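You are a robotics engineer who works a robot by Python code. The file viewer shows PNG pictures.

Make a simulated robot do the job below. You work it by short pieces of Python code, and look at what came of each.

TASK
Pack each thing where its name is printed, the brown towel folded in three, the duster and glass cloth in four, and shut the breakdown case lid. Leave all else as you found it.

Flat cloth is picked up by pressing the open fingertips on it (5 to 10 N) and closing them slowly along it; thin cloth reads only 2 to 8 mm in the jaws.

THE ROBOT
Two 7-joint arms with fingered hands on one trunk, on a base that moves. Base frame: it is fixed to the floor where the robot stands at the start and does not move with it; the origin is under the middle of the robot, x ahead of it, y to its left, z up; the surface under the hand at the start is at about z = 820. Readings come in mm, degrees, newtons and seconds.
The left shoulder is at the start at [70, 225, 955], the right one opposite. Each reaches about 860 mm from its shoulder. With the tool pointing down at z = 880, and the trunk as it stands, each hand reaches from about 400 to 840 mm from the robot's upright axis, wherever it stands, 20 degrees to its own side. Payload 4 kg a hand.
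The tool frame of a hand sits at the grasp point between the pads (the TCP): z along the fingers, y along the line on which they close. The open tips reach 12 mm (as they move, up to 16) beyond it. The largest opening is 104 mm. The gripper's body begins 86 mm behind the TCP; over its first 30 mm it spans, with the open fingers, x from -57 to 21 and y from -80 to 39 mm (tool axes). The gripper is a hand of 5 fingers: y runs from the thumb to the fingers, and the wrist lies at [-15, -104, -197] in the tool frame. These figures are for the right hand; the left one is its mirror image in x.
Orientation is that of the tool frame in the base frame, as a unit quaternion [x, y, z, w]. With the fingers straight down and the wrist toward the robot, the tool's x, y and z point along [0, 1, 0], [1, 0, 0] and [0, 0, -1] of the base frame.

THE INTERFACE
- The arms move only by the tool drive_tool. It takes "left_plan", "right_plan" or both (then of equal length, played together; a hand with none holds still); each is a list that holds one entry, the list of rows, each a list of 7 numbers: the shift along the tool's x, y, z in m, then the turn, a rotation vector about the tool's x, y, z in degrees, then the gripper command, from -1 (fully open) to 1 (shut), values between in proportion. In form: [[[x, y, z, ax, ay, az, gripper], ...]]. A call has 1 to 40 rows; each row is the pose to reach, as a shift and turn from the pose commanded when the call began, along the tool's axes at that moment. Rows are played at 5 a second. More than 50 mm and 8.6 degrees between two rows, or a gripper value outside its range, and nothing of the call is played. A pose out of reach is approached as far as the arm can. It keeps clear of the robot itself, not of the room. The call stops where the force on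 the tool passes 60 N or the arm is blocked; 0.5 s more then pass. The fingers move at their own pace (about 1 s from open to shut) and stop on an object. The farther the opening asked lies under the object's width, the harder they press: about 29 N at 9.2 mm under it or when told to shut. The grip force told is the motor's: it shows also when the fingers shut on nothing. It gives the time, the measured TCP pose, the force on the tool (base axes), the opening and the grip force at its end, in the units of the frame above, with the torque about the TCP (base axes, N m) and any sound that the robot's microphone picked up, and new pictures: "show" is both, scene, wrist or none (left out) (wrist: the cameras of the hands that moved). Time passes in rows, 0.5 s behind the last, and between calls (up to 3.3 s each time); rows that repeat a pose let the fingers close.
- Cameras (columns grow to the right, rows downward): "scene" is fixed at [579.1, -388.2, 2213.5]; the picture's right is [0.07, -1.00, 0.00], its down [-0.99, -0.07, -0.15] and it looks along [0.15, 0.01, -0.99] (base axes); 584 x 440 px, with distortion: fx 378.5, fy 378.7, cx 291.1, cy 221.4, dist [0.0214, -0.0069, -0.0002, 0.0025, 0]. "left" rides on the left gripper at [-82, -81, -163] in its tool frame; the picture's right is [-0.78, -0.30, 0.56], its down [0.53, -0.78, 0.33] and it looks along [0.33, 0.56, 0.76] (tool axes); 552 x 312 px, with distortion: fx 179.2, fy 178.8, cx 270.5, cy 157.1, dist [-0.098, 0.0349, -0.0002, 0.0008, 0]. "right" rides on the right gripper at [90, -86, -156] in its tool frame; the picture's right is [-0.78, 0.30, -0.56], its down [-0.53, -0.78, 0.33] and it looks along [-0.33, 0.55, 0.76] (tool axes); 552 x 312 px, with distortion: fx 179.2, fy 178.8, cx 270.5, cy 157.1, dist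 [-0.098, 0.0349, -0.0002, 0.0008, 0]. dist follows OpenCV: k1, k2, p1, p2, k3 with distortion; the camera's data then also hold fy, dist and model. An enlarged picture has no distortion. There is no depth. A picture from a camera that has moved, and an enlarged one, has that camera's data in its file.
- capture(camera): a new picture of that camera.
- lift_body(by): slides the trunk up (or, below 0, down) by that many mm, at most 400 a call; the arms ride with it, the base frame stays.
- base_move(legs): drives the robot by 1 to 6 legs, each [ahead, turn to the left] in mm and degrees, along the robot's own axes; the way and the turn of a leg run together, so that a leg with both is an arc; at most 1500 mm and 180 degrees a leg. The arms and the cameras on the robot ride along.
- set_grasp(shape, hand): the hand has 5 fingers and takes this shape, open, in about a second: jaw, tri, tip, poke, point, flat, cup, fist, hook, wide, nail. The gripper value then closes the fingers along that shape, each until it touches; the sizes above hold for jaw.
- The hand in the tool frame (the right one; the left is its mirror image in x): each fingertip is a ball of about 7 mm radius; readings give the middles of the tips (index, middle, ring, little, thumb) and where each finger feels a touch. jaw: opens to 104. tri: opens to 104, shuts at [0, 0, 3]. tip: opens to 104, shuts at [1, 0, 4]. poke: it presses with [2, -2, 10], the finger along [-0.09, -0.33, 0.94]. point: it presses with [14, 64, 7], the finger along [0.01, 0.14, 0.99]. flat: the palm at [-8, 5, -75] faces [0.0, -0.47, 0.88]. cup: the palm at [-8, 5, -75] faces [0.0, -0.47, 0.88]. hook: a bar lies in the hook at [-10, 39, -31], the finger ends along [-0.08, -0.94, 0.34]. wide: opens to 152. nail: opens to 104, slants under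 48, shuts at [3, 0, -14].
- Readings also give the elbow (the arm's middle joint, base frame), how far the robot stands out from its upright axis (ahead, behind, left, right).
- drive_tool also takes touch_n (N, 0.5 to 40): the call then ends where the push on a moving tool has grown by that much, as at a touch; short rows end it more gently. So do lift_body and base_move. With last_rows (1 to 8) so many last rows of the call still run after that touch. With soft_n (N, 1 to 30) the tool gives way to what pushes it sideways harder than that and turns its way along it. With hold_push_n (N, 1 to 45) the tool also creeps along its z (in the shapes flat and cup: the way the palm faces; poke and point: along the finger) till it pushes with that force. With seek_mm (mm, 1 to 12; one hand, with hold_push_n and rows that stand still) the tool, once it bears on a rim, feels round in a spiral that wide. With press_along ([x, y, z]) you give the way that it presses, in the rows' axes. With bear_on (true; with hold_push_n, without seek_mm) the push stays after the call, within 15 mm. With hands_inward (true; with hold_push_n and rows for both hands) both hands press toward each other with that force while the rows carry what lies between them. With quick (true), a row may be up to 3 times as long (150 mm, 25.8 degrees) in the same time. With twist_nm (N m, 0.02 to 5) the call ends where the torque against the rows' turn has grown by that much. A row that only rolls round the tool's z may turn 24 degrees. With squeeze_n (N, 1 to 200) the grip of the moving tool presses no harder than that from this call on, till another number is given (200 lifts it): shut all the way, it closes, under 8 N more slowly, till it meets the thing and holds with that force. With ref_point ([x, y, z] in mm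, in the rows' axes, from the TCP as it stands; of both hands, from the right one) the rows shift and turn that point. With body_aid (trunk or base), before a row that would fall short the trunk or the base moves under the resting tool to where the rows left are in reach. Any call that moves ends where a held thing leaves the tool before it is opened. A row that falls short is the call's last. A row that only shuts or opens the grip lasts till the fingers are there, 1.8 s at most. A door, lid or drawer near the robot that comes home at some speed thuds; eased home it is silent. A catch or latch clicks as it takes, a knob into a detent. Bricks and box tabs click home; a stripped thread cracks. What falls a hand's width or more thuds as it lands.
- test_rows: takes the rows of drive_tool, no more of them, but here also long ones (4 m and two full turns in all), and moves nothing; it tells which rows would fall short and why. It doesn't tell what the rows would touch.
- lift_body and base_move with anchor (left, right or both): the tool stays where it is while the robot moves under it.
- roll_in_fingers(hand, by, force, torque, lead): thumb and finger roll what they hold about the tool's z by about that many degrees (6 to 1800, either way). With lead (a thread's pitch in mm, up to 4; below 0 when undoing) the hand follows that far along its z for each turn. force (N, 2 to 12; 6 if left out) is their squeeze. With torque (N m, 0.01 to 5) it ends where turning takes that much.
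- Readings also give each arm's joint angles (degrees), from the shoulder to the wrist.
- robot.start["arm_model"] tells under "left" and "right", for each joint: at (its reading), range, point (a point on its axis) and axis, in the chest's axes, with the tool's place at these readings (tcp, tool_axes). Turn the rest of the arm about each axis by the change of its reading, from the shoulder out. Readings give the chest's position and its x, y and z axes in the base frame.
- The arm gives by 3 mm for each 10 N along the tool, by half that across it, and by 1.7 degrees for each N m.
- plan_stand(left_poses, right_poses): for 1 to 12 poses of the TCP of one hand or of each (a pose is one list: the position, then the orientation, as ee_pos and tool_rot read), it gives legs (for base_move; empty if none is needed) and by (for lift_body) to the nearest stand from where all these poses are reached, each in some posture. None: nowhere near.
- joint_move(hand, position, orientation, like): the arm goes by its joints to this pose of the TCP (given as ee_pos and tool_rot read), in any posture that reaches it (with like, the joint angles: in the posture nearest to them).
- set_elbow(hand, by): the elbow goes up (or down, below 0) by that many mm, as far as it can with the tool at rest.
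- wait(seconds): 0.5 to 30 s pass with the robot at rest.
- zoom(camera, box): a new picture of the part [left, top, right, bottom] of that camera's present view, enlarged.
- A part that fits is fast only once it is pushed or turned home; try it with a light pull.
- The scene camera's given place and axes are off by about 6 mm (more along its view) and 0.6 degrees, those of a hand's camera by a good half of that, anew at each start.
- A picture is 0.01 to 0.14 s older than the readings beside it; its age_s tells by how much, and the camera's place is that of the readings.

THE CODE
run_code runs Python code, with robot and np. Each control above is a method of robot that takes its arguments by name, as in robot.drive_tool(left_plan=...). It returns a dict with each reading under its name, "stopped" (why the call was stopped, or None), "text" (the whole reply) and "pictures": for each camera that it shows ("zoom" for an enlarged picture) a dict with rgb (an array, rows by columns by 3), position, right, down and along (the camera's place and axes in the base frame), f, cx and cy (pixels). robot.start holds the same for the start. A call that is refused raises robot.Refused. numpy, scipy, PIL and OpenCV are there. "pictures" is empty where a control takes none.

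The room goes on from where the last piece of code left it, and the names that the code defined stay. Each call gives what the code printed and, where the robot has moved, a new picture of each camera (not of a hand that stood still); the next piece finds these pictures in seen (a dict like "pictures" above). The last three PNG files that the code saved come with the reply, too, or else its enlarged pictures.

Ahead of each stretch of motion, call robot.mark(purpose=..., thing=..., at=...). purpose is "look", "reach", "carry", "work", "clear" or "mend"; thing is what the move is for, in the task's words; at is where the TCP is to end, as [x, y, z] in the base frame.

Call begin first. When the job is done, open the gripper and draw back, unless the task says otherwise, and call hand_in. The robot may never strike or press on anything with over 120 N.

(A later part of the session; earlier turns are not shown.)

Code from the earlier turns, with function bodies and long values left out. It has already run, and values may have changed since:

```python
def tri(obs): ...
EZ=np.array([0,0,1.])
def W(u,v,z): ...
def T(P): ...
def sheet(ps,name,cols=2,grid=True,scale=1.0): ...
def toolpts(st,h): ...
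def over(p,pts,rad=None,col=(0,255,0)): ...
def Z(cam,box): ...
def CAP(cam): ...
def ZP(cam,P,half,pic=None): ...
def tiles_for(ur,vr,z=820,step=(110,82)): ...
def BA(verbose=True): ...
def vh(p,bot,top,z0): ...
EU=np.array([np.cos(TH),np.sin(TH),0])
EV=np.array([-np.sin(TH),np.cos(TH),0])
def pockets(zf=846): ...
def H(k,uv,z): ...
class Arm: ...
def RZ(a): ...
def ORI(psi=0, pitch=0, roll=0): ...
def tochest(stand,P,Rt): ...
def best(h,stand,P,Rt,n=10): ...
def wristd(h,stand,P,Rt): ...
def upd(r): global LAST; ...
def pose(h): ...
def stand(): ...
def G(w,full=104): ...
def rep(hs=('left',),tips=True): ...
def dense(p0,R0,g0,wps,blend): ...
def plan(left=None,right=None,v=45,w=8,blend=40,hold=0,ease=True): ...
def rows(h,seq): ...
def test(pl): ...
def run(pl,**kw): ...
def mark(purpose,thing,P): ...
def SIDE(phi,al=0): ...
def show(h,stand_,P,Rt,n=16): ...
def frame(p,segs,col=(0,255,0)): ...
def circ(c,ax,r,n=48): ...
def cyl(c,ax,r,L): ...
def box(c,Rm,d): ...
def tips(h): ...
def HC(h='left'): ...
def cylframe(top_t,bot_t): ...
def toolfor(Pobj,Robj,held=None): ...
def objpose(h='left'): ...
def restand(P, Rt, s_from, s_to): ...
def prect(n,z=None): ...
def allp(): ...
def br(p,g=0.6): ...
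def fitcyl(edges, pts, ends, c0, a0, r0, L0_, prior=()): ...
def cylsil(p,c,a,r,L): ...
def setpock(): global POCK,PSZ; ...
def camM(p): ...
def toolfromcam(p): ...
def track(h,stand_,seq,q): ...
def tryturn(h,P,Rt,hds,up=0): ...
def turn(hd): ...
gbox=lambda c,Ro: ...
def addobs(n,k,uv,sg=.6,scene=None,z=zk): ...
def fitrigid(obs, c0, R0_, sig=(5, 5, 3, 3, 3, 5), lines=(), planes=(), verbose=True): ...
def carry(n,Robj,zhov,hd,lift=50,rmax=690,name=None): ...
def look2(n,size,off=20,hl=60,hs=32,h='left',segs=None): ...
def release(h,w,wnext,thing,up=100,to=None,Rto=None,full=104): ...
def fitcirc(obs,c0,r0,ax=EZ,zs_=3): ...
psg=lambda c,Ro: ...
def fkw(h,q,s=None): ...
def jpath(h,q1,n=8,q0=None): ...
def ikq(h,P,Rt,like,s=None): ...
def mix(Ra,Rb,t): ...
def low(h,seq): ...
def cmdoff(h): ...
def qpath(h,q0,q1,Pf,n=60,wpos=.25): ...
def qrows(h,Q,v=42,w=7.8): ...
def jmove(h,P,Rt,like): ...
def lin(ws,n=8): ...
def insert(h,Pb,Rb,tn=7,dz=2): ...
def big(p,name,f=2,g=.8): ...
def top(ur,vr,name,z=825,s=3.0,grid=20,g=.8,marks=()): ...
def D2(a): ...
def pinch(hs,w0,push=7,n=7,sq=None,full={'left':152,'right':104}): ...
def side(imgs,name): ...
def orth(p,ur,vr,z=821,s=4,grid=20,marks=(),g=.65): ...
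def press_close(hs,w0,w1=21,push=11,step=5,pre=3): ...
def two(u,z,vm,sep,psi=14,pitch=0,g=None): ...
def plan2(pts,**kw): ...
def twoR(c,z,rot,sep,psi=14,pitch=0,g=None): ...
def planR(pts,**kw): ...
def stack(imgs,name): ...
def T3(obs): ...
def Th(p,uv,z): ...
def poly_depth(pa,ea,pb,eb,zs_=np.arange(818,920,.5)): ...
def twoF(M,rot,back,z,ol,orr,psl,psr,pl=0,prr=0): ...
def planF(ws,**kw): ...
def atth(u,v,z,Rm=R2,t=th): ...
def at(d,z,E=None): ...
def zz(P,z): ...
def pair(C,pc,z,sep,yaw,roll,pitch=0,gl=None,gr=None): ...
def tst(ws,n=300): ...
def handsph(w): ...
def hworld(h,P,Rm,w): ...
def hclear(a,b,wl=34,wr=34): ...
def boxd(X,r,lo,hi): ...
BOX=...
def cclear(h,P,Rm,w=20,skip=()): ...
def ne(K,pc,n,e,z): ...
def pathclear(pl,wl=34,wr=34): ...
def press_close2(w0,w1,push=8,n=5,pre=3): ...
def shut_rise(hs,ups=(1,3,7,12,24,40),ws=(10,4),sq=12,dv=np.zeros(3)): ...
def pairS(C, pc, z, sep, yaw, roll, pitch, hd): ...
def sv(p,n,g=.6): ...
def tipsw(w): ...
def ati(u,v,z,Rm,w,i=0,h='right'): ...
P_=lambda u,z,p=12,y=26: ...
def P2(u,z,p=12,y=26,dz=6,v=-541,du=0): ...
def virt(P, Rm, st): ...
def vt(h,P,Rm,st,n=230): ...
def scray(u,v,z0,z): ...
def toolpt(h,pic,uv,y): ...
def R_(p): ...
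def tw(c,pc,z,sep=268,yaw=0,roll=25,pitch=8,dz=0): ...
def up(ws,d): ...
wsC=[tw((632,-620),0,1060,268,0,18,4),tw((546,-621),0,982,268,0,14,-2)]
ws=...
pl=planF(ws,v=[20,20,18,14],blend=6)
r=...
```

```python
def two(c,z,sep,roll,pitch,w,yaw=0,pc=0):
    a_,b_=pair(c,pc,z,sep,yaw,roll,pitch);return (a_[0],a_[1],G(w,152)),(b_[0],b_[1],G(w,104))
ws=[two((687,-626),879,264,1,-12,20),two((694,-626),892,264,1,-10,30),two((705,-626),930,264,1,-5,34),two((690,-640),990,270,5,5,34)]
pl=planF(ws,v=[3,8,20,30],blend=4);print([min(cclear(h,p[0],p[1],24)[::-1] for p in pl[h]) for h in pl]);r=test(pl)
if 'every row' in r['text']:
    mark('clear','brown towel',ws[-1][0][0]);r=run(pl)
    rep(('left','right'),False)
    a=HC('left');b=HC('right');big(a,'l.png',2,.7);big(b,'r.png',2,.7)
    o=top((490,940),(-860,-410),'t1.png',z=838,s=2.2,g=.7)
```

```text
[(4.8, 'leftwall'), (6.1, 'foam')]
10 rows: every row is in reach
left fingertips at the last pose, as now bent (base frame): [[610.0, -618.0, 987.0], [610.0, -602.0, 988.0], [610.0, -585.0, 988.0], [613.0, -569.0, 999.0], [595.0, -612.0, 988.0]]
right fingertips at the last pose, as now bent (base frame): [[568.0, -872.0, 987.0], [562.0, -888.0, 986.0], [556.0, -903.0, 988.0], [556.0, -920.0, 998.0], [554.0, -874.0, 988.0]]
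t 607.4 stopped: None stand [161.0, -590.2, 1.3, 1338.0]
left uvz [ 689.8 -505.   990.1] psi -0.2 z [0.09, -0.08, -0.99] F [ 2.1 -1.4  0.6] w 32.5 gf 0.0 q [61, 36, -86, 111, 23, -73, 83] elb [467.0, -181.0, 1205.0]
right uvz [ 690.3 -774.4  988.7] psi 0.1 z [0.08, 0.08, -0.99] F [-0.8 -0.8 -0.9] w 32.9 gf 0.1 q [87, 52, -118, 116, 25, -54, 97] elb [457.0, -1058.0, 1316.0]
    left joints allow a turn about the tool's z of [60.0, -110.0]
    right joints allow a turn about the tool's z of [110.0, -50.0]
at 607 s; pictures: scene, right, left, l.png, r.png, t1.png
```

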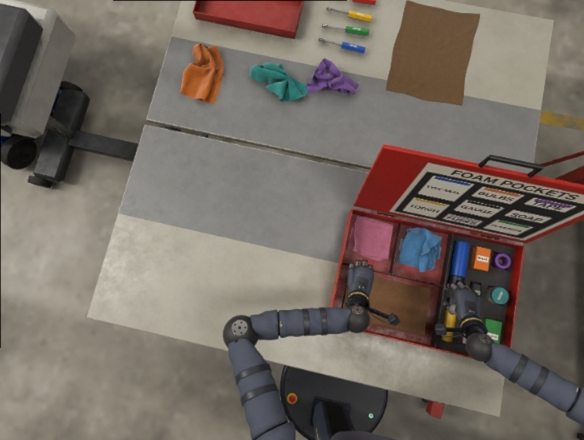

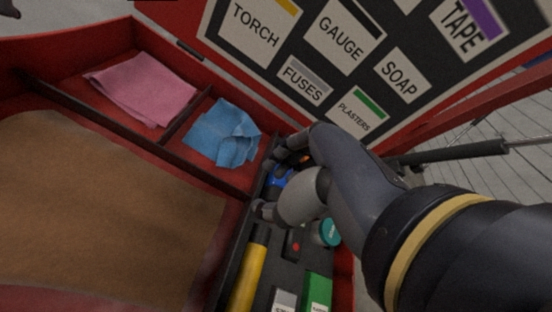

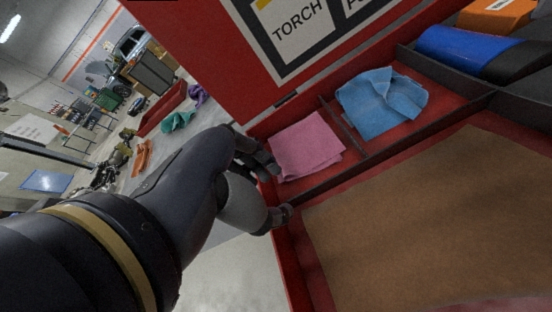

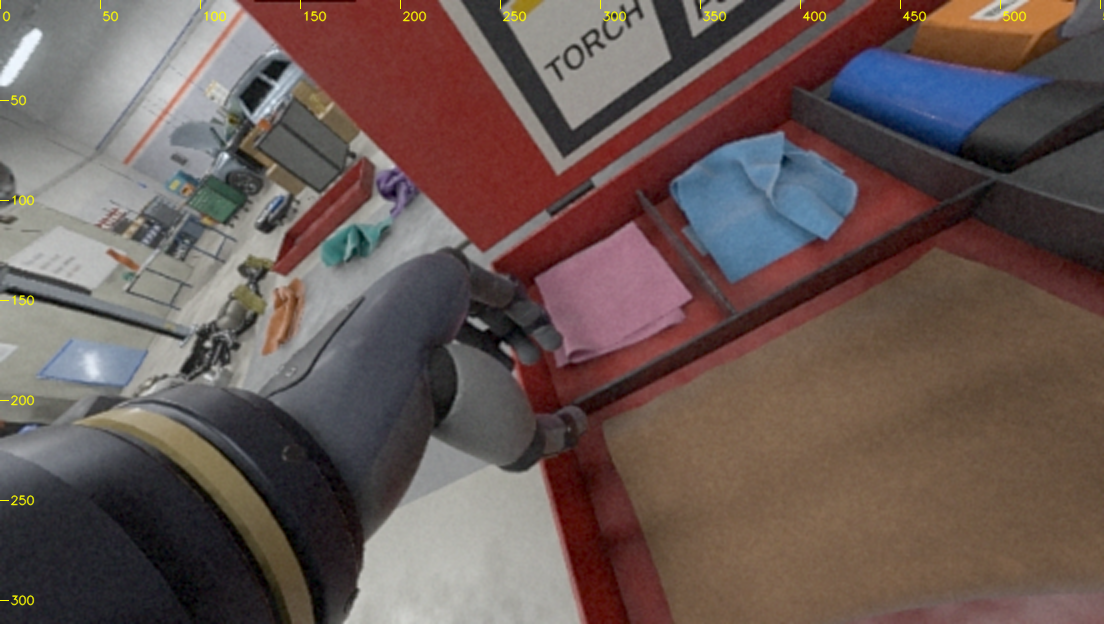

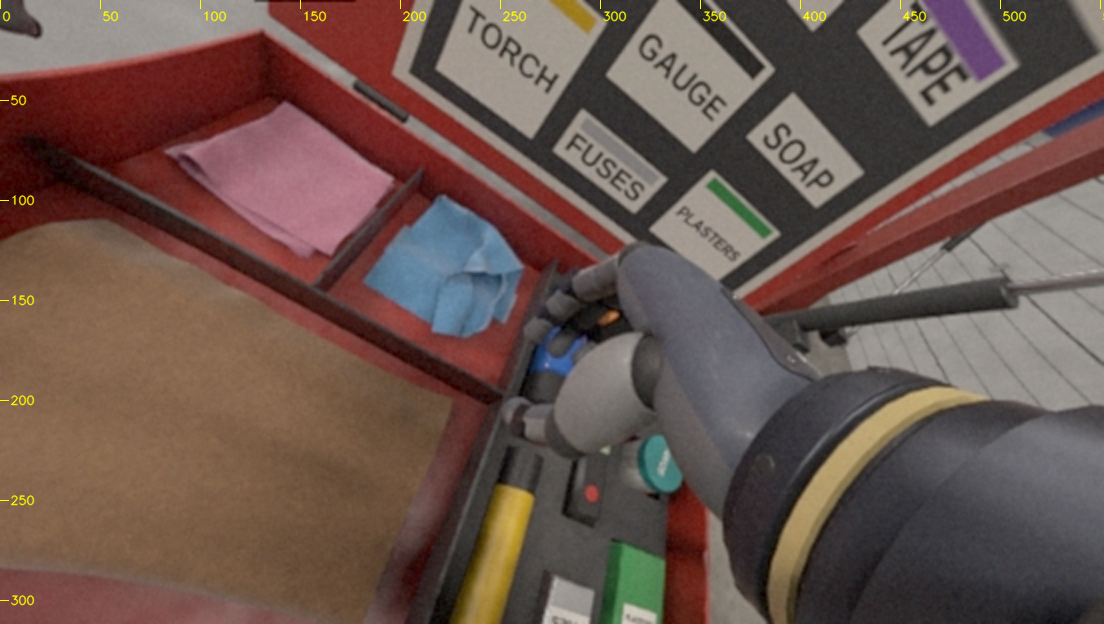

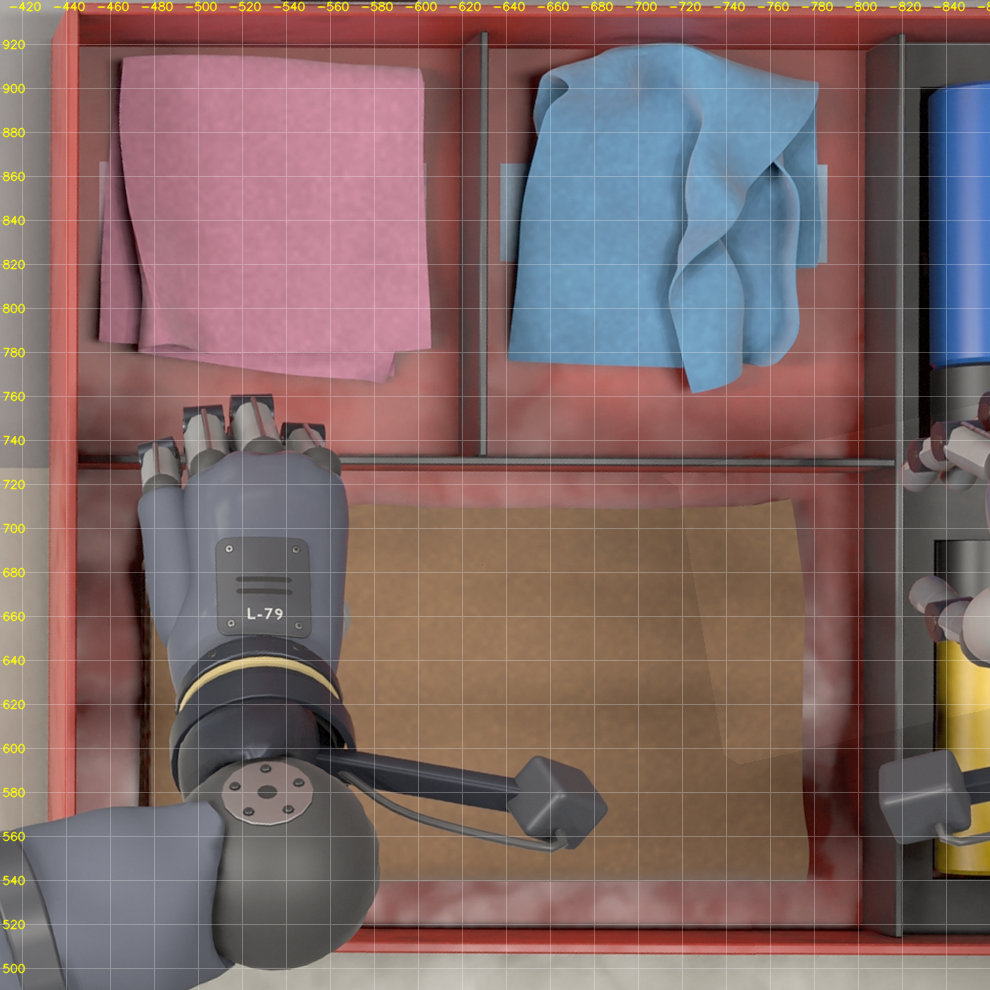

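```python
o=top((745,935),(-805,-625),'t1.png',z=835,s=5.5,grid=10,g=.8)
z2=Z('left',[328,58,436,148]);sv(z2,'l.png',.7)
z3=Z('right',[175,90,270,175]);sv(z3,'r.png',.7)
```

```text
at 607 s; pictures: t1.png, l.png, r.png
```

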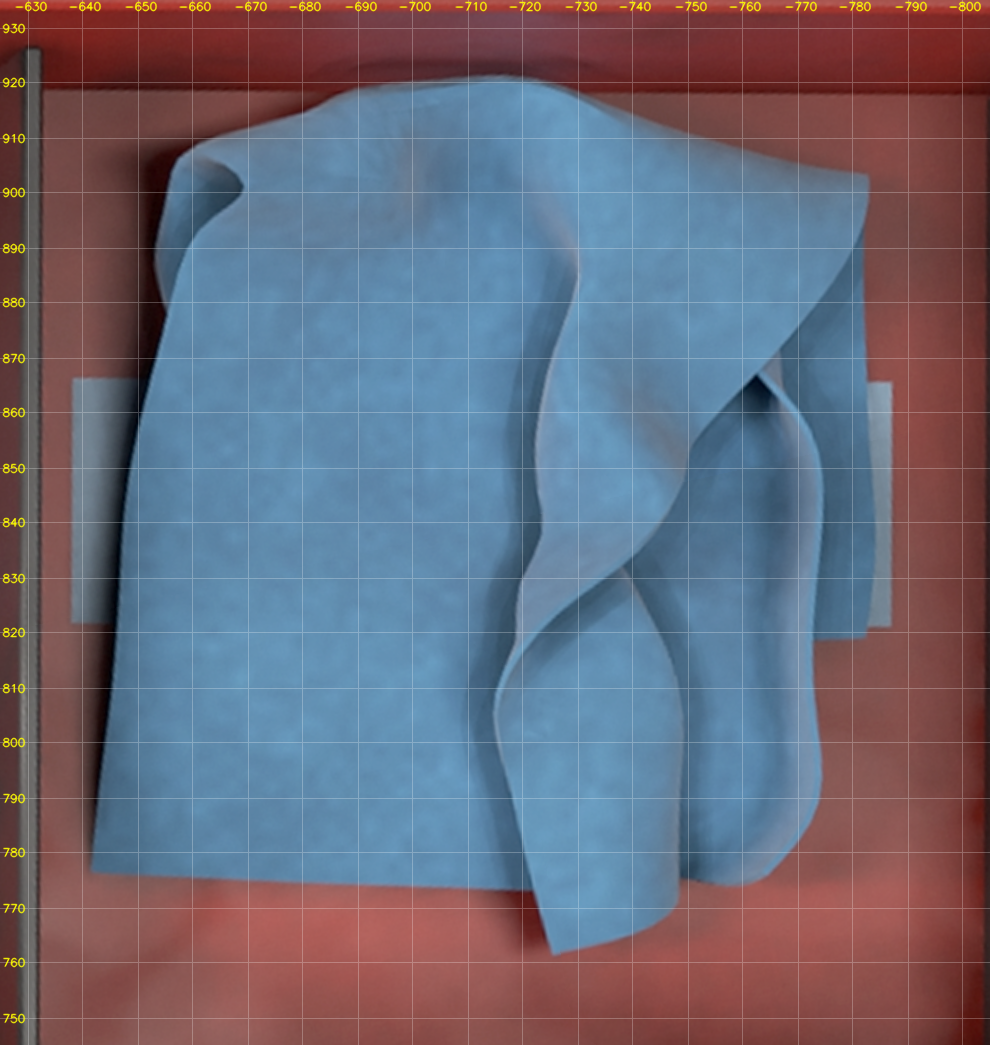

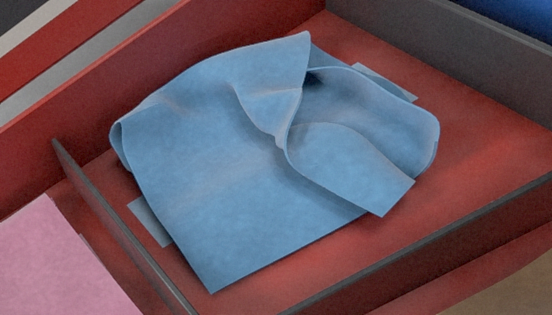

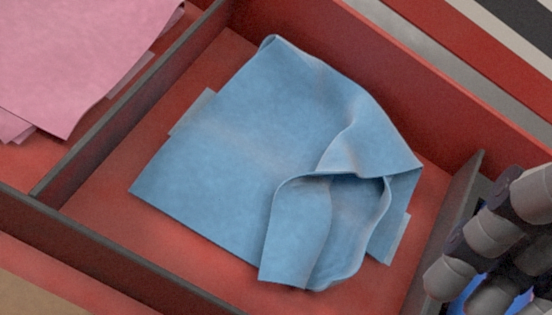

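```python
z1=ZP('scene',W(810,-740,835),18);sv(z1,'s.png',.8)
print('B corner',T3([(z2,(382,216)),(z3,(258,280))]))
print('B fold near',T3([(z2,(415,181)),(z3,(305,289))]))
print('closed corner',T3([(z2,(212,294)),(z3,(128,191))]))
print('lower corner',T3([(z2,(412,103)),(z3,(390,265))]),'far right',T3([(z2,(309,32)),(z3,(422,168))]))
print('B free edge');poly_depth(z2,[(350,203),(315,183),(292,165),(285,150),(290,125),(301,95),(305,60)],z3,[(258,280),(266,240),(272,205),(277,188),(295,178),(330,174),(360,176),(385,176),(422,168)],np.arange(822,880,.5))
print('A lip');poly_depth(z2,[(320,67),(350,68),(380,88),(410,105),(435,122),(436,150)],z3,[(385,178),(391,198),(380,220),(368,245),(358,270),(335,283),(312,291)],np.arange(822,880,.5))
z4=Z('left',[385,80,440,130]);sv(z4,'l.png',.7)
z5=Z('right',[212,125,262,175]);sv(z5,'r.png',.7)
```

```text
B corner (array([ 762.6, -724.5,  839.2]), array([0.4, 0.4]))
B fold near (array([ 774.1, -749.4,  834.3]), array([0., 0.]))
closed corner (array([ 779. , -644.2,  824.7]), array([0.1, 0.1]))
lower corner (array([ 831.9, -794.5,  813.3]), array([0.7, 0.7])) far right (array([ 899.4, -782.6,  838. ]), array([0., 0.]))
B free edge
(350, 203) [ 778.  -719.7  840. ] 0.0
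(315, 183) [ 794.2 -712.9  848. ] 0.1
(292, 165) [ 805.  -708.2  857.5] 0.2
(285, 150) [ 815.6 -711.6  858. ] 0.2
(290, 125) [ 827.3 -722.3  859.5] 0.2
(301, 95) [ 844.6 -740.1  855.5] 0.2
(305, 60) [ 880.8 -767.3  838.5] 0.1
A lip
(320, 67) [ 862.2 -763.1  847. ] 0.0
(350, 68) [ 847.2 -769.   850. ] 0.0
(380, 88) [ 824.8 -768.5  849.5] 0.2
(410, 105) [ 805.1 -768.6  850. ] 0.2
(435, 122) [ 787.5 -766.5  852. ] 0.2
(436, 150) [ 775.5 -758.2  848.5] 0.1
at 607 s; pictures: s.png, l.png, r.png
```

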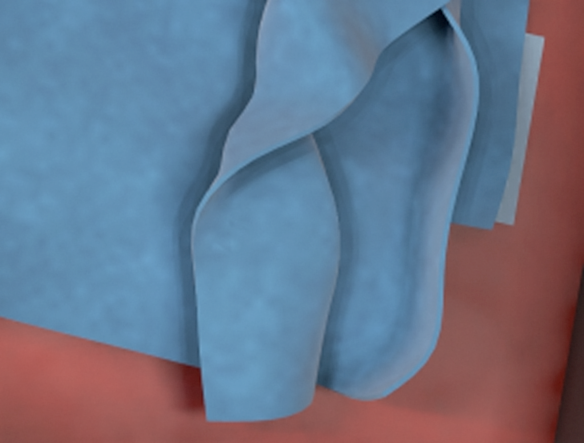

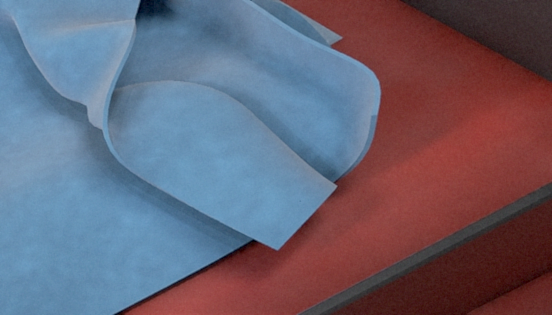

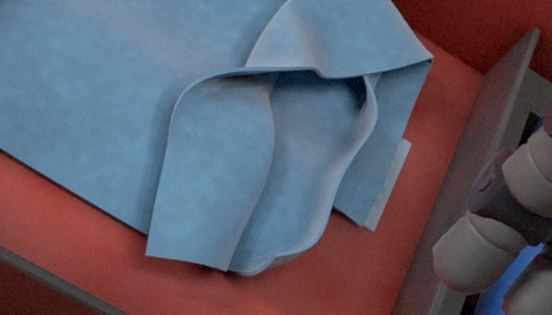

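```python
BOX['items']=((530,-1030,820),(915,-826,892))
steps=[(784,-688,868,72,-8,60),(784,-688,839,72,-8,60),(785,-715,839,68,-10,48),(786,-738,839,62,-10,30),(786,-753,839,56,-6,14)]
wp=[ati(u_,v_,z_,ORI(ps,pi_,0),w_) for u_,v_,z_,ps,pi_,w_ in steps]
for p,s in zip(wp,steps): print([T(p[0]+p[1]@t).round().tolist() for t in tipsw(s[5])],cclear('right',p[0],p[1],s[5],skip=('floor',)))
pl=plan(right=[(W(760,-735,940),ORI(45,0,0),G(55,104))]+wp,v=[30,25,12,9,8,6],blend=5);r=test(pl)
```

```text
[[784.0, -688.0, 868.0], [800.0, -693.0, 868.0], [816.0, -697.0, 872.0], [831.0, -698.0, 883.0], [767.0, -761.0, 879.0]] ('divU', 31.1)
[[784.0, -688.0, 839.0], [800.0, -693.0, 839.0], [816.0, -697.0, 843.0], [831.0, -698.0, 854.0], [767.0, -761.0, 850.0]] ('divU', 26.3)
[[785.0, -715.0, 839.0], [801.0, -721.0, 839.0], [816.0, -726.0, 843.0], [832.0, -728.0, 854.0], [767.0, -775.0, 851.0]] ('foam', 15.6)
[[786.0, -738.0, 839.0], [801.0, -746.0, 839.0], [816.0, -753.0, 843.0], [831.0, -756.0, 854.0], [770.0, -780.0, 848.0]] ('foam', 9.9)
[[786.0, -753.0, 839.0], [800.0, -763.0, 839.0], [814.0, -771.0, 843.0], [828.0, -777.0, 855.0], [775.0, -781.0, 843.0]] ('foam', 7.4)
19 rows: every row is in reach
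right fingertips at the last pose, as now bent (base frame): [[660.0, -863.0, 839.0], [673.0, -875.0, 839.0], [685.0, -886.0, 843.0], [699.0, -894.0, 854.0], [631.0, -903.0, 845.0]]
at 607 s; pictures: scene
```

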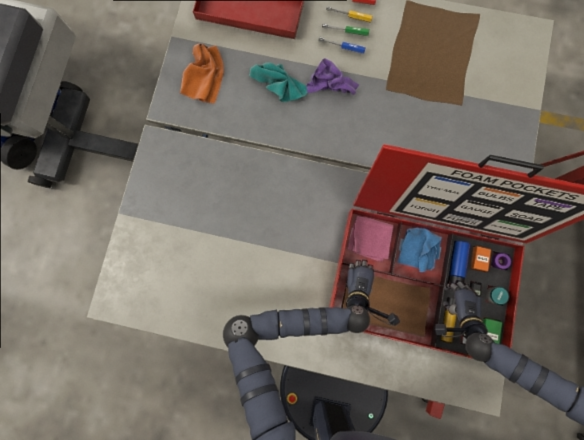

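```python
steps=[(784,-688,868,72,-8,80),(784,-688,839,72,-8,80),(785,-715,839,68,-9,56),(786,-738,839,62,-9,34)]
wp=[ati(u_,v_,z_,ORI(ps,pi_,0),w_) for u_,v_,z_,ps,pi_,w_ in steps]
for p,s in zip(wp,steps): print([T(p[0]+p[1]@t).round().tolist() for t in tipsw(s[5])],cclear('right',p[0],p[1],s[5],skip=('floor',)))
pl=plan(right=[(W(760,-740,940),ORI(45,0,0),G(70,104))]+wp,v=[30,25,12,6,6],blend=5);r=test(pl)
if 'every row' in r['text']:
    mark('mend','glass cloth',wp[-1][0]);r=run(pl)
    rep(('right',))
    z2=Z('left',[370,65,450,135]);sv(z2,'l.png',.7)
    z3=ZP('right',W(790,-750,840),50);sv(z3,'r.png',.7)
    z1=ZP('scene',W(810,-730,835),20);sv(z1,'s.png',.8)
```

```text
[[784.0, -688.0, 868.0], [800.0, -693.0, 868.0], [816.0, -697.0, 872.0], [831.0, -698.0, 883.0], [761.0, -780.0, 882.0]] ('foam', 20.2)
[[784.0, -688.0, 839.0], [800.0, -693.0, 839.0], [816.0, -697.0, 843.0], [831.0, -698.0, 854.0], [761.0, -780.0, 853.0]] ('foam', 11.5)
[[785.0, -715.0, 839.0], [801.0, -721.0, 839.0], [816.0, -726.0, 843.0], [832.0, -729.0, 854.0], [764.0, -783.0, 851.0]] ('foam', 8.5)
[[786.0, -738.0, 839.0], [801.0, -746.0, 839.0], [816.0, -753.0, 843.0], [831.0, -756.0, 854.0], [768.0, -784.0, 847.0]] ('foam', 6.0)
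18 rows: every row is in reach
right fingertips at the last pose, as now bent (base frame): [[656.0, -856.0, 840.0], [670.0, -866.0, 840.0], [683.0, -876.0, 844.0], [698.0, -882.0, 855.0], [632.0, -898.0, 848.0]]
t 612.9 stopped: None stand [161.0, -590.2, 1.3, 1337.9]
right uvz [ 779.6 -761.4  847.3] psi 62.1 z [-0.08, -0.14, -0.99] F [-0.4  0.3  1.5] w 33.2 gf 0.2 q [64, 28, -95, 51, 105, -42, -49] elb [508.0, -943.0, 1204.0]
   tips [[6.3, 23.2, 4.8], [-10.8, 23.5, 4.5], [-28.2, 22.1, -0.3], [-42.9, 23.4, -12.3], [-0.8, -25.0, 3.0]]
    right joints allow a turn about the tool's z of [10.0, -20.0]
at 613 s; pictures: scene, right, l.png, r.png, s.png
```

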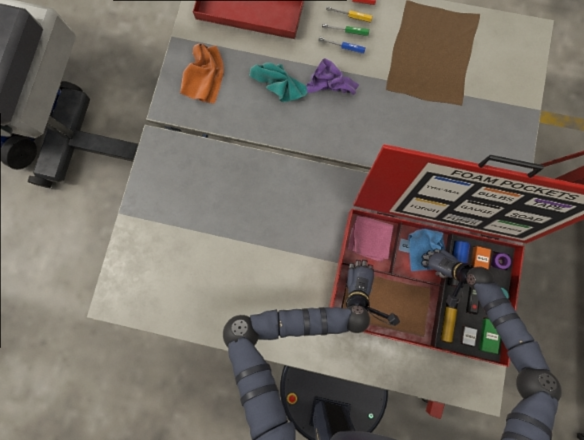

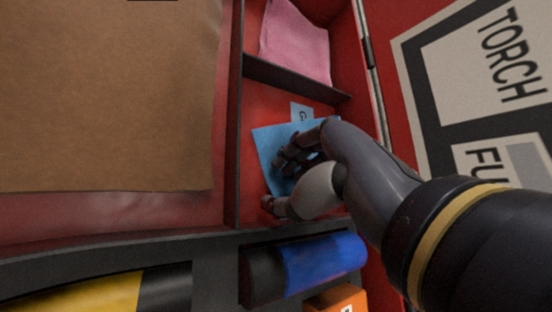

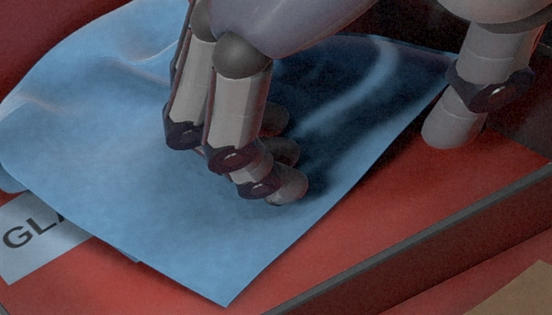

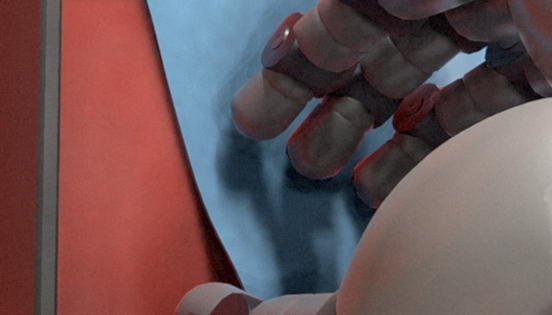

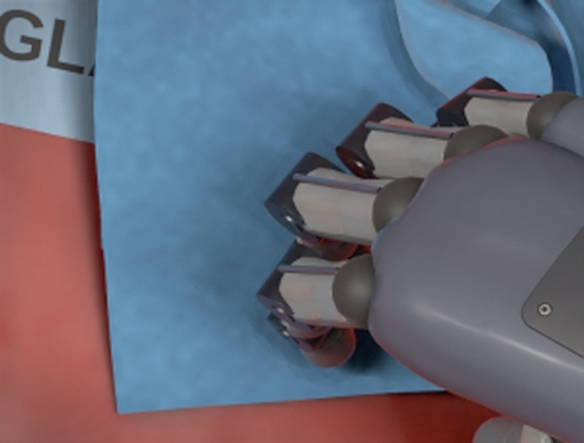

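```python
o=top((735,935),(-825,-625),'t1.png',z=832,s=5,grid=10,g=.8)
z2=Z('left',[385,75,450,130]);sv(z2,'l.png',.6)
z3=Z('right',[240,115,310,215]);sv(z3,'r.png',.55)
print([T(t).round(1).tolist() for t in tips('right')])
```

```text
[[784.4, -738.9, 838.9], [799.6, -746.6, 839.1], [814.7, -755.3, 844.0], [829.3, -759.4, 855.6], [768.5, -784.0, 848.3]]
at 613 s; pictures: t1.png, l.png, r.png
```

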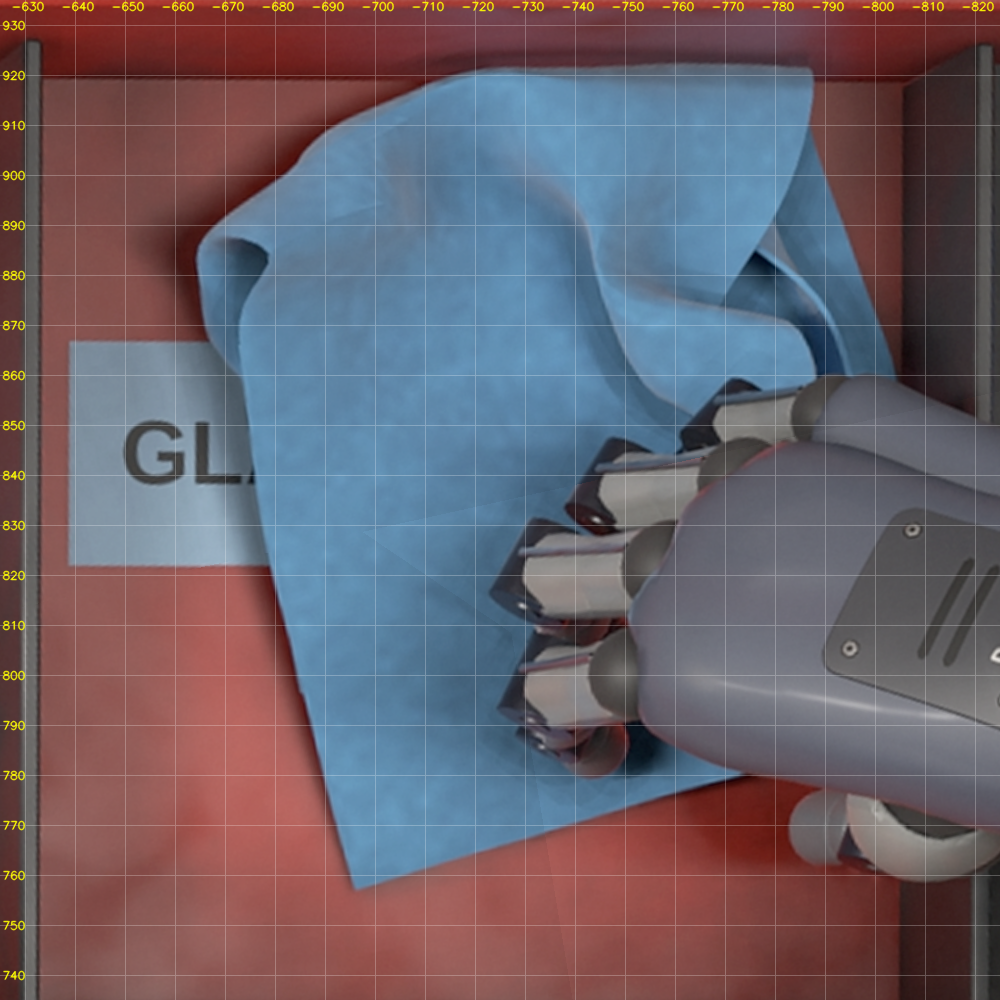

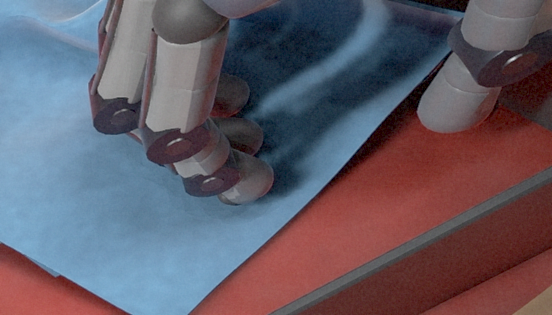

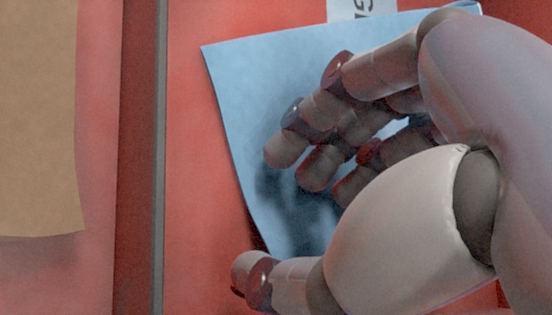

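```python
steps=[(787,-715,838.5,58,-9,34),(790,-692,838.5,54,-9,34),(789,-694,850,50,-6,34),(786,-745,885,35,0,34)]
wp=[ati(u_,v_,z_,ORI(ps,pi_,0),w_) for u_,v_,z_,ps,pi_,w_ in steps]
pl=plan(right=wp,v=[8,8,10,20],blend=2);r=test(pl)
if 'every row' in r['text']:
    mark('mend','glass cloth',wp[-1][0]);r=run(pl)
    o=top((735,935),(-825,-625),'t1.png',z=832,s=5,grid=10,g=.8)
    z2=Z('left',[345,65,450,150]);sv(z2,'l.png',.6)
    z3=ZP('right',W(790,-750,835),55);sv(z3,'r.png',.6)
```

```text
11 rows: every row is in reach
right fingertips at the last pose, as now bent (base frame): [[655.0, -863.0, 885.0], [663.0, -878.0, 885.0], [670.0, -893.0, 889.0], [679.0, -906.0, 901.0], [614.0, -889.0, 886.0]]
at 616 s; pictures: scene, right, t1.png, l.png, r.png
```

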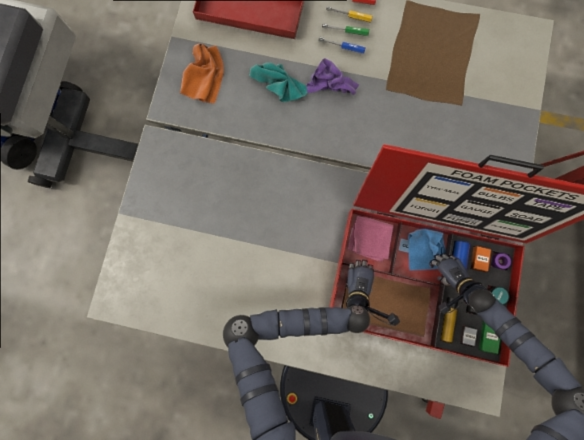

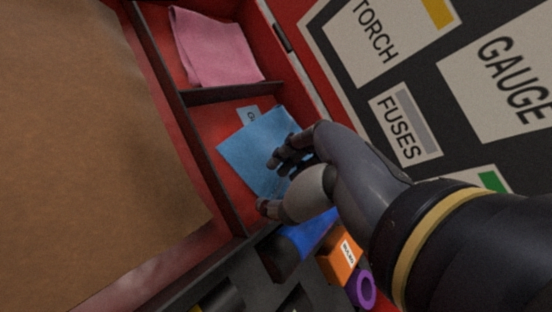

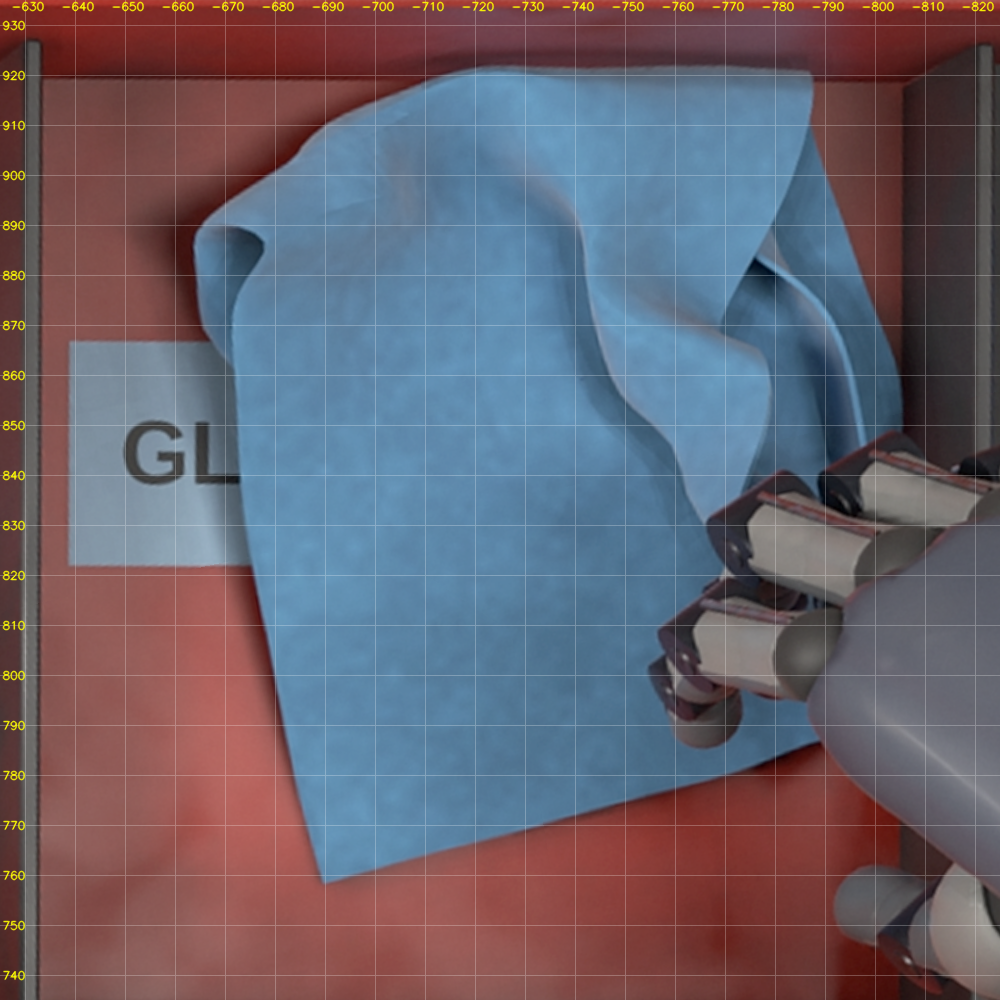

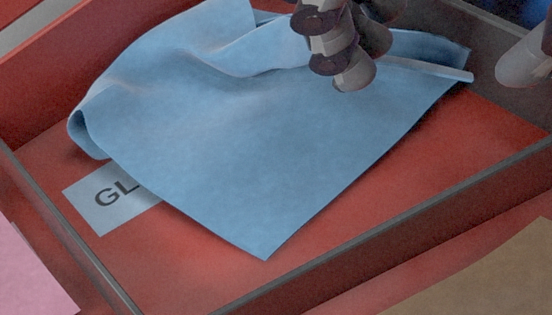

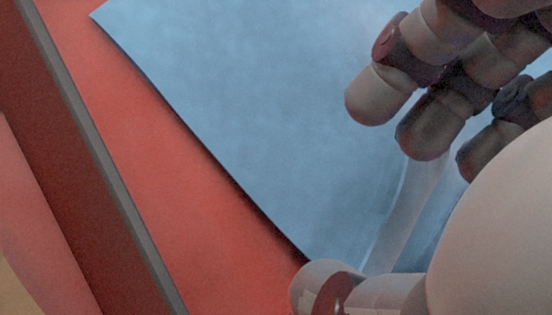

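```python
z2=Z('left',[410,65,455,105]);sv(z2,'l.png',.6)
z3=Z('right',[250,165,310,215]);sv(z3,'r.png',.5)
z1=ZP('scene',W(805,-785,840),12);sv(z1,'s.png',.7)
```

```text
at 616 s; pictures: l.png, r.png, s.png
```

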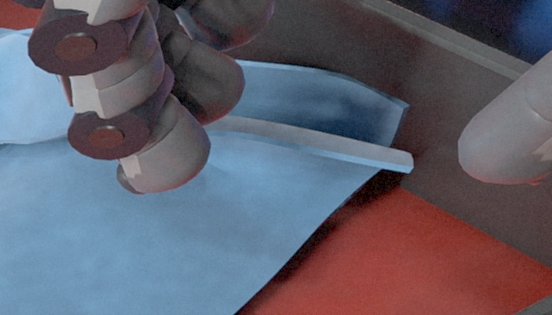

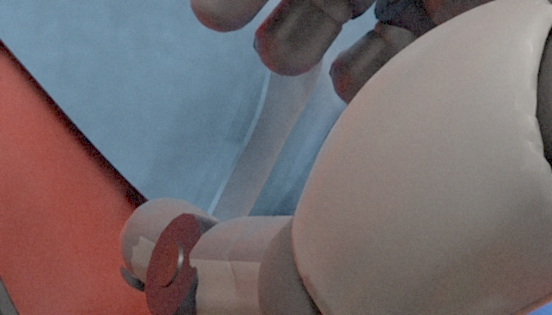

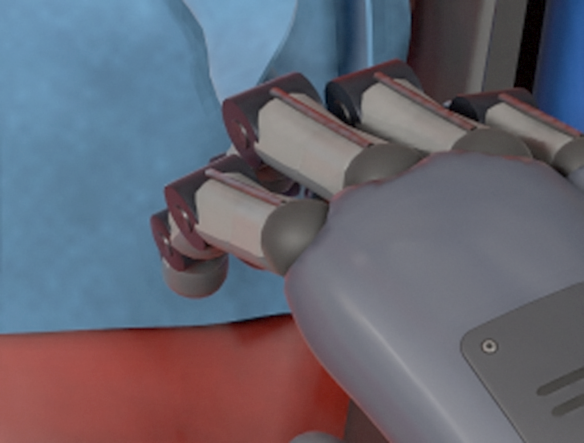

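```python
steps=[(790,-735,862,35,-10,16),(790,-735,840,35,-12,16)]
wp=[ati(u_,v_,z_,ORI(ps,pi_,0),w_) for u_,v_,z_,ps,pi_,w_ in steps]
for p,s in zip(wp,steps): print([T(p[0]+p[1]@t).round().tolist() for t in tipsw(s[5])],cclear('right',p[0],p[1],s[5],skip=('floor',)))
pl=plan(right=wp,v=[20,12],blend=5);r=test(pl)
for ps in (-30,-35,-40):
    Rm=ORI(ps,0,0);dd=np.array([np.cos(np.radians(ps)),np.sin(np.radians(ps))]);th_=np.array([778,-656])-dd*11
    g=ati(th_[0],th_[1],833,Rm,28,4,'left');print(ps,cclear('left',g[0],g[1],28,skip=('floor',)),cclear('left',g[0],g[1],10,skip=('floor',)),vt('left',g[0],g[1],stand()))
```

```text
[[790.0, -735.0, 862.0], [800.0, -749.0, 862.0], [810.0, -762.0, 866.0], [822.0, -772.0, 877.0], [768.0, -758.0, 868.0]] ('foam', 24.2)
[[790.0, -735.0, 840.0], [800.0, -749.0, 840.0], [810.0, -762.0, 844.0], [822.0, -771.0, 855.0], [768.0, -758.0, 847.0]] ('foam', 23.1)
5 rows: every row is in reach
right fingertips at the last pose, as now bent (base frame): [[668.0, -849.0, 838.0], [676.0, -864.0, 838.0], [685.0, -879.0, 842.0], [695.0, -890.0, 853.0], [628.0, -875.0, 849.0]]
-30 ('divV', 3.3) ('divV', -1.2) every row is in reach
-35 ('divV', 7.7) ('divV', 2.5) every row is in reach
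-40 ('divV', 8.5) ('divV', 6.5) every row is in reach
at 616 s; pictures: scene
```

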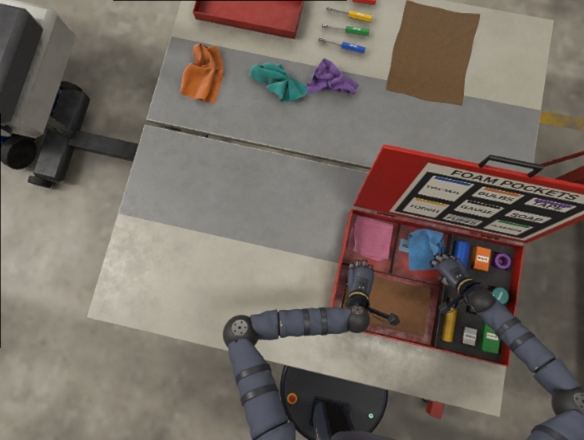

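```python
steps=[(790,-720,862,35,-10,16),(790,-720,839,35,-10,16)]
wp=[ati(u_,v_,z_,ORI(ps,pi_,0),w_) for u_,v_,z_,ps,pi_,w_ in steps]
pl=plan(right=wp,v=[20,12],blend=5)
mark('mend','glass cloth',wp[-1][0]);r=run(pl)
pl={'right':[wp[-1]]*3+[ati(790+11.5*f,-720+26*f,839,ORI(35-12*f,-10,0),16) for f in (.15,.35,.55,.75,.9,1)]}
r=run(pl,hold_push_n=4)
rep(('right',))
o=top((735,935),(-825,-625),'t1.png',z=832,s=5,grid=10,g=.8)
z2=Z('left',[345,65,450,150]);sv(z2,'l.png',.6)
z3=ZP('right',W(790,-750,835),55);sv(z3,'r.png',.6)
```

```text
t 619.8 stopped: None stand [160.0, -590.4, 1.3, 1337.6]
right uvz [ 789.8 -706.2  840.5] psi 22.9 z [-0.15, -0.07, -0.99] F [-0.1 -0.8  5.7] w 16.7 gf 0.0 q [69, 22, -108, 59, 68, -33, 33] elb [528.0, -913.0, 1219.0]
   tips [[5.6, 13.5, 3.7], [-11.1, 13.7, 3.8], [-28.8, 14.9, -0.4], [-42.8, 17.7, -11.8], [-1.0, -16.6, 3.6]]
    right joints allow a turn about the tool's z of [80.0, 0.0]
at 620 s; pictures: scene, right, t1.png, l.png, r.png
```

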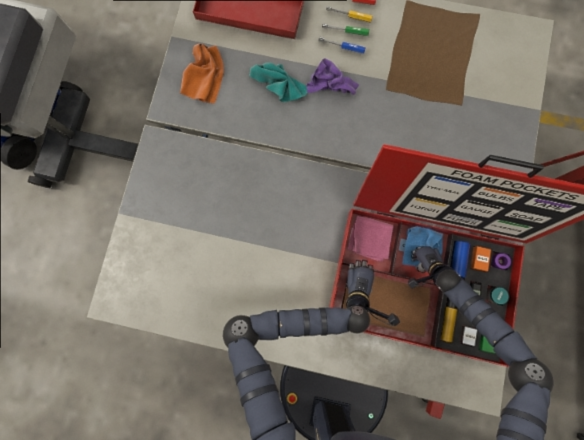

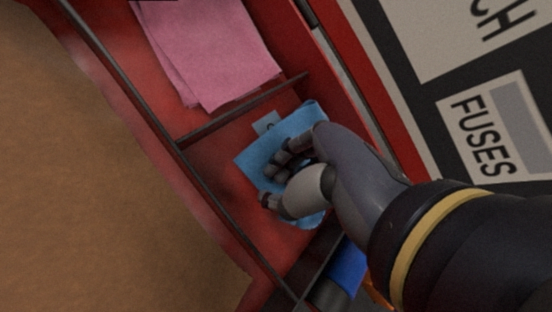

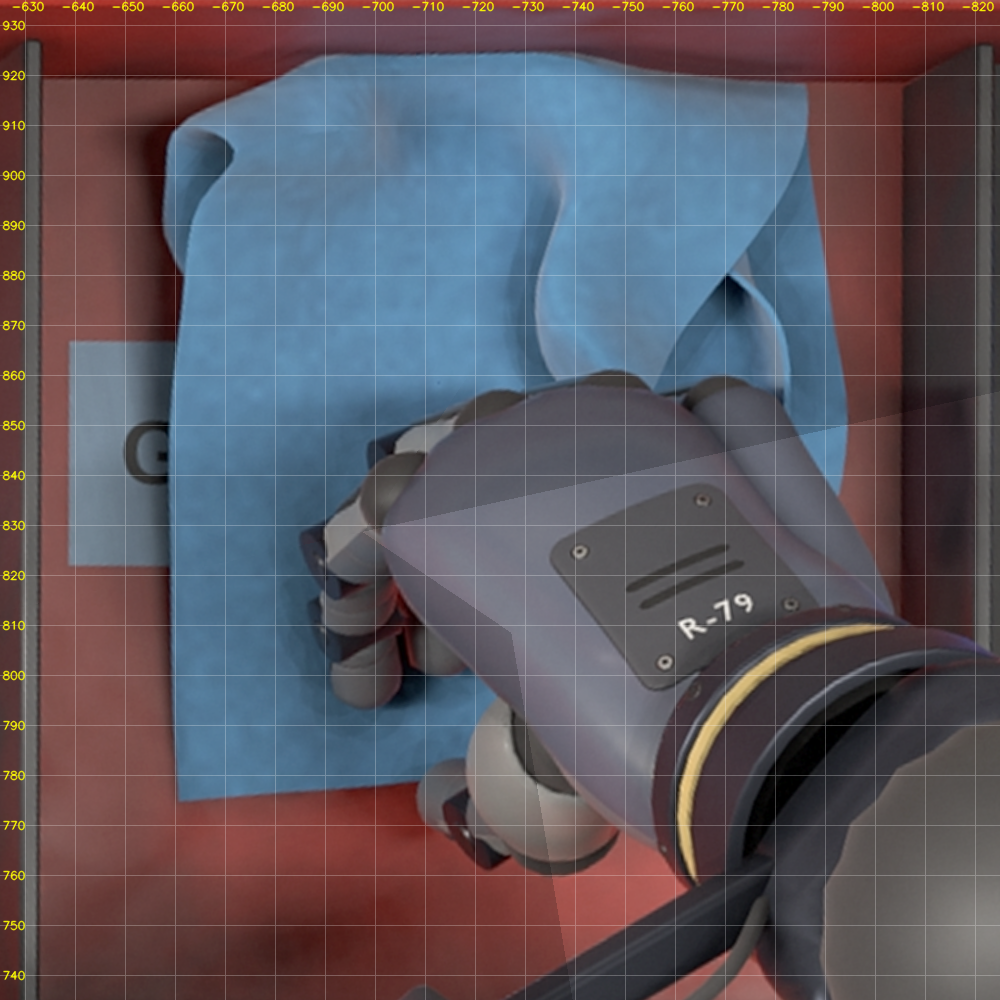

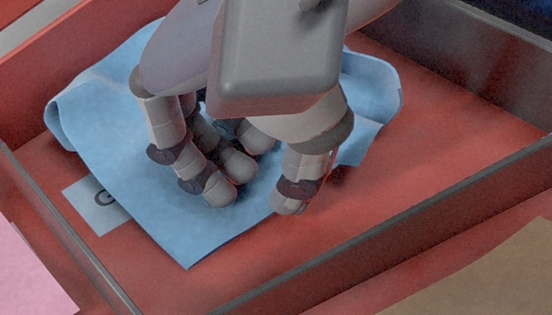

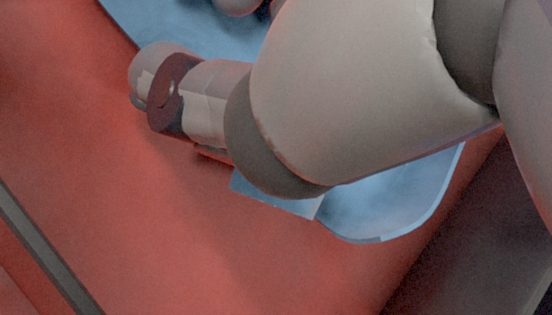

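```python
p,Rm=pose('right');ix=T(tips('right')[0])
pl={'right':[(p+EV*d+EU*d*.1,Rm,G(16,104)) for d in (3,7,11,15,18)]}
r=run(pl,hold_push_n=4)
p,Rm=pose('right')
g=ati(783,-772,885,ORI(72,-6,0),70,4)
pl=plan(right=[(p+EZ*22,Rm,G(18,104)),(W(792,-715,890),ORI(50,-8,0),G(45,104)),g],v=[14,20,20],blend=8);r=test(pl)
if 'every row' in r['text']:
    mark('mend','glass cloth',g[0]);r=run(pl)
    o=top((735,935),(-825,-625),'t1.png',z=832,s=5,grid=10,g=.8)
    z2=Z('left',[345,65,450,150]);sv(z2,'l.png',.6)
    z3=ZP('right',W(790,-740,835),55);sv(z3,'r.png',.6)
```

```text
9 rows: every row is in reach
right fingertips at the last pose, as now bent (base frame): [[669.0, -834.0, 876.0], [684.0, -842.0, 876.0], [700.0, -848.0, 880.0], [714.0, -852.0, 892.0], [660.0, -864.0, 881.0]]
at 624 s; pictures: scene, right, t1.png, l.png, r.png
```

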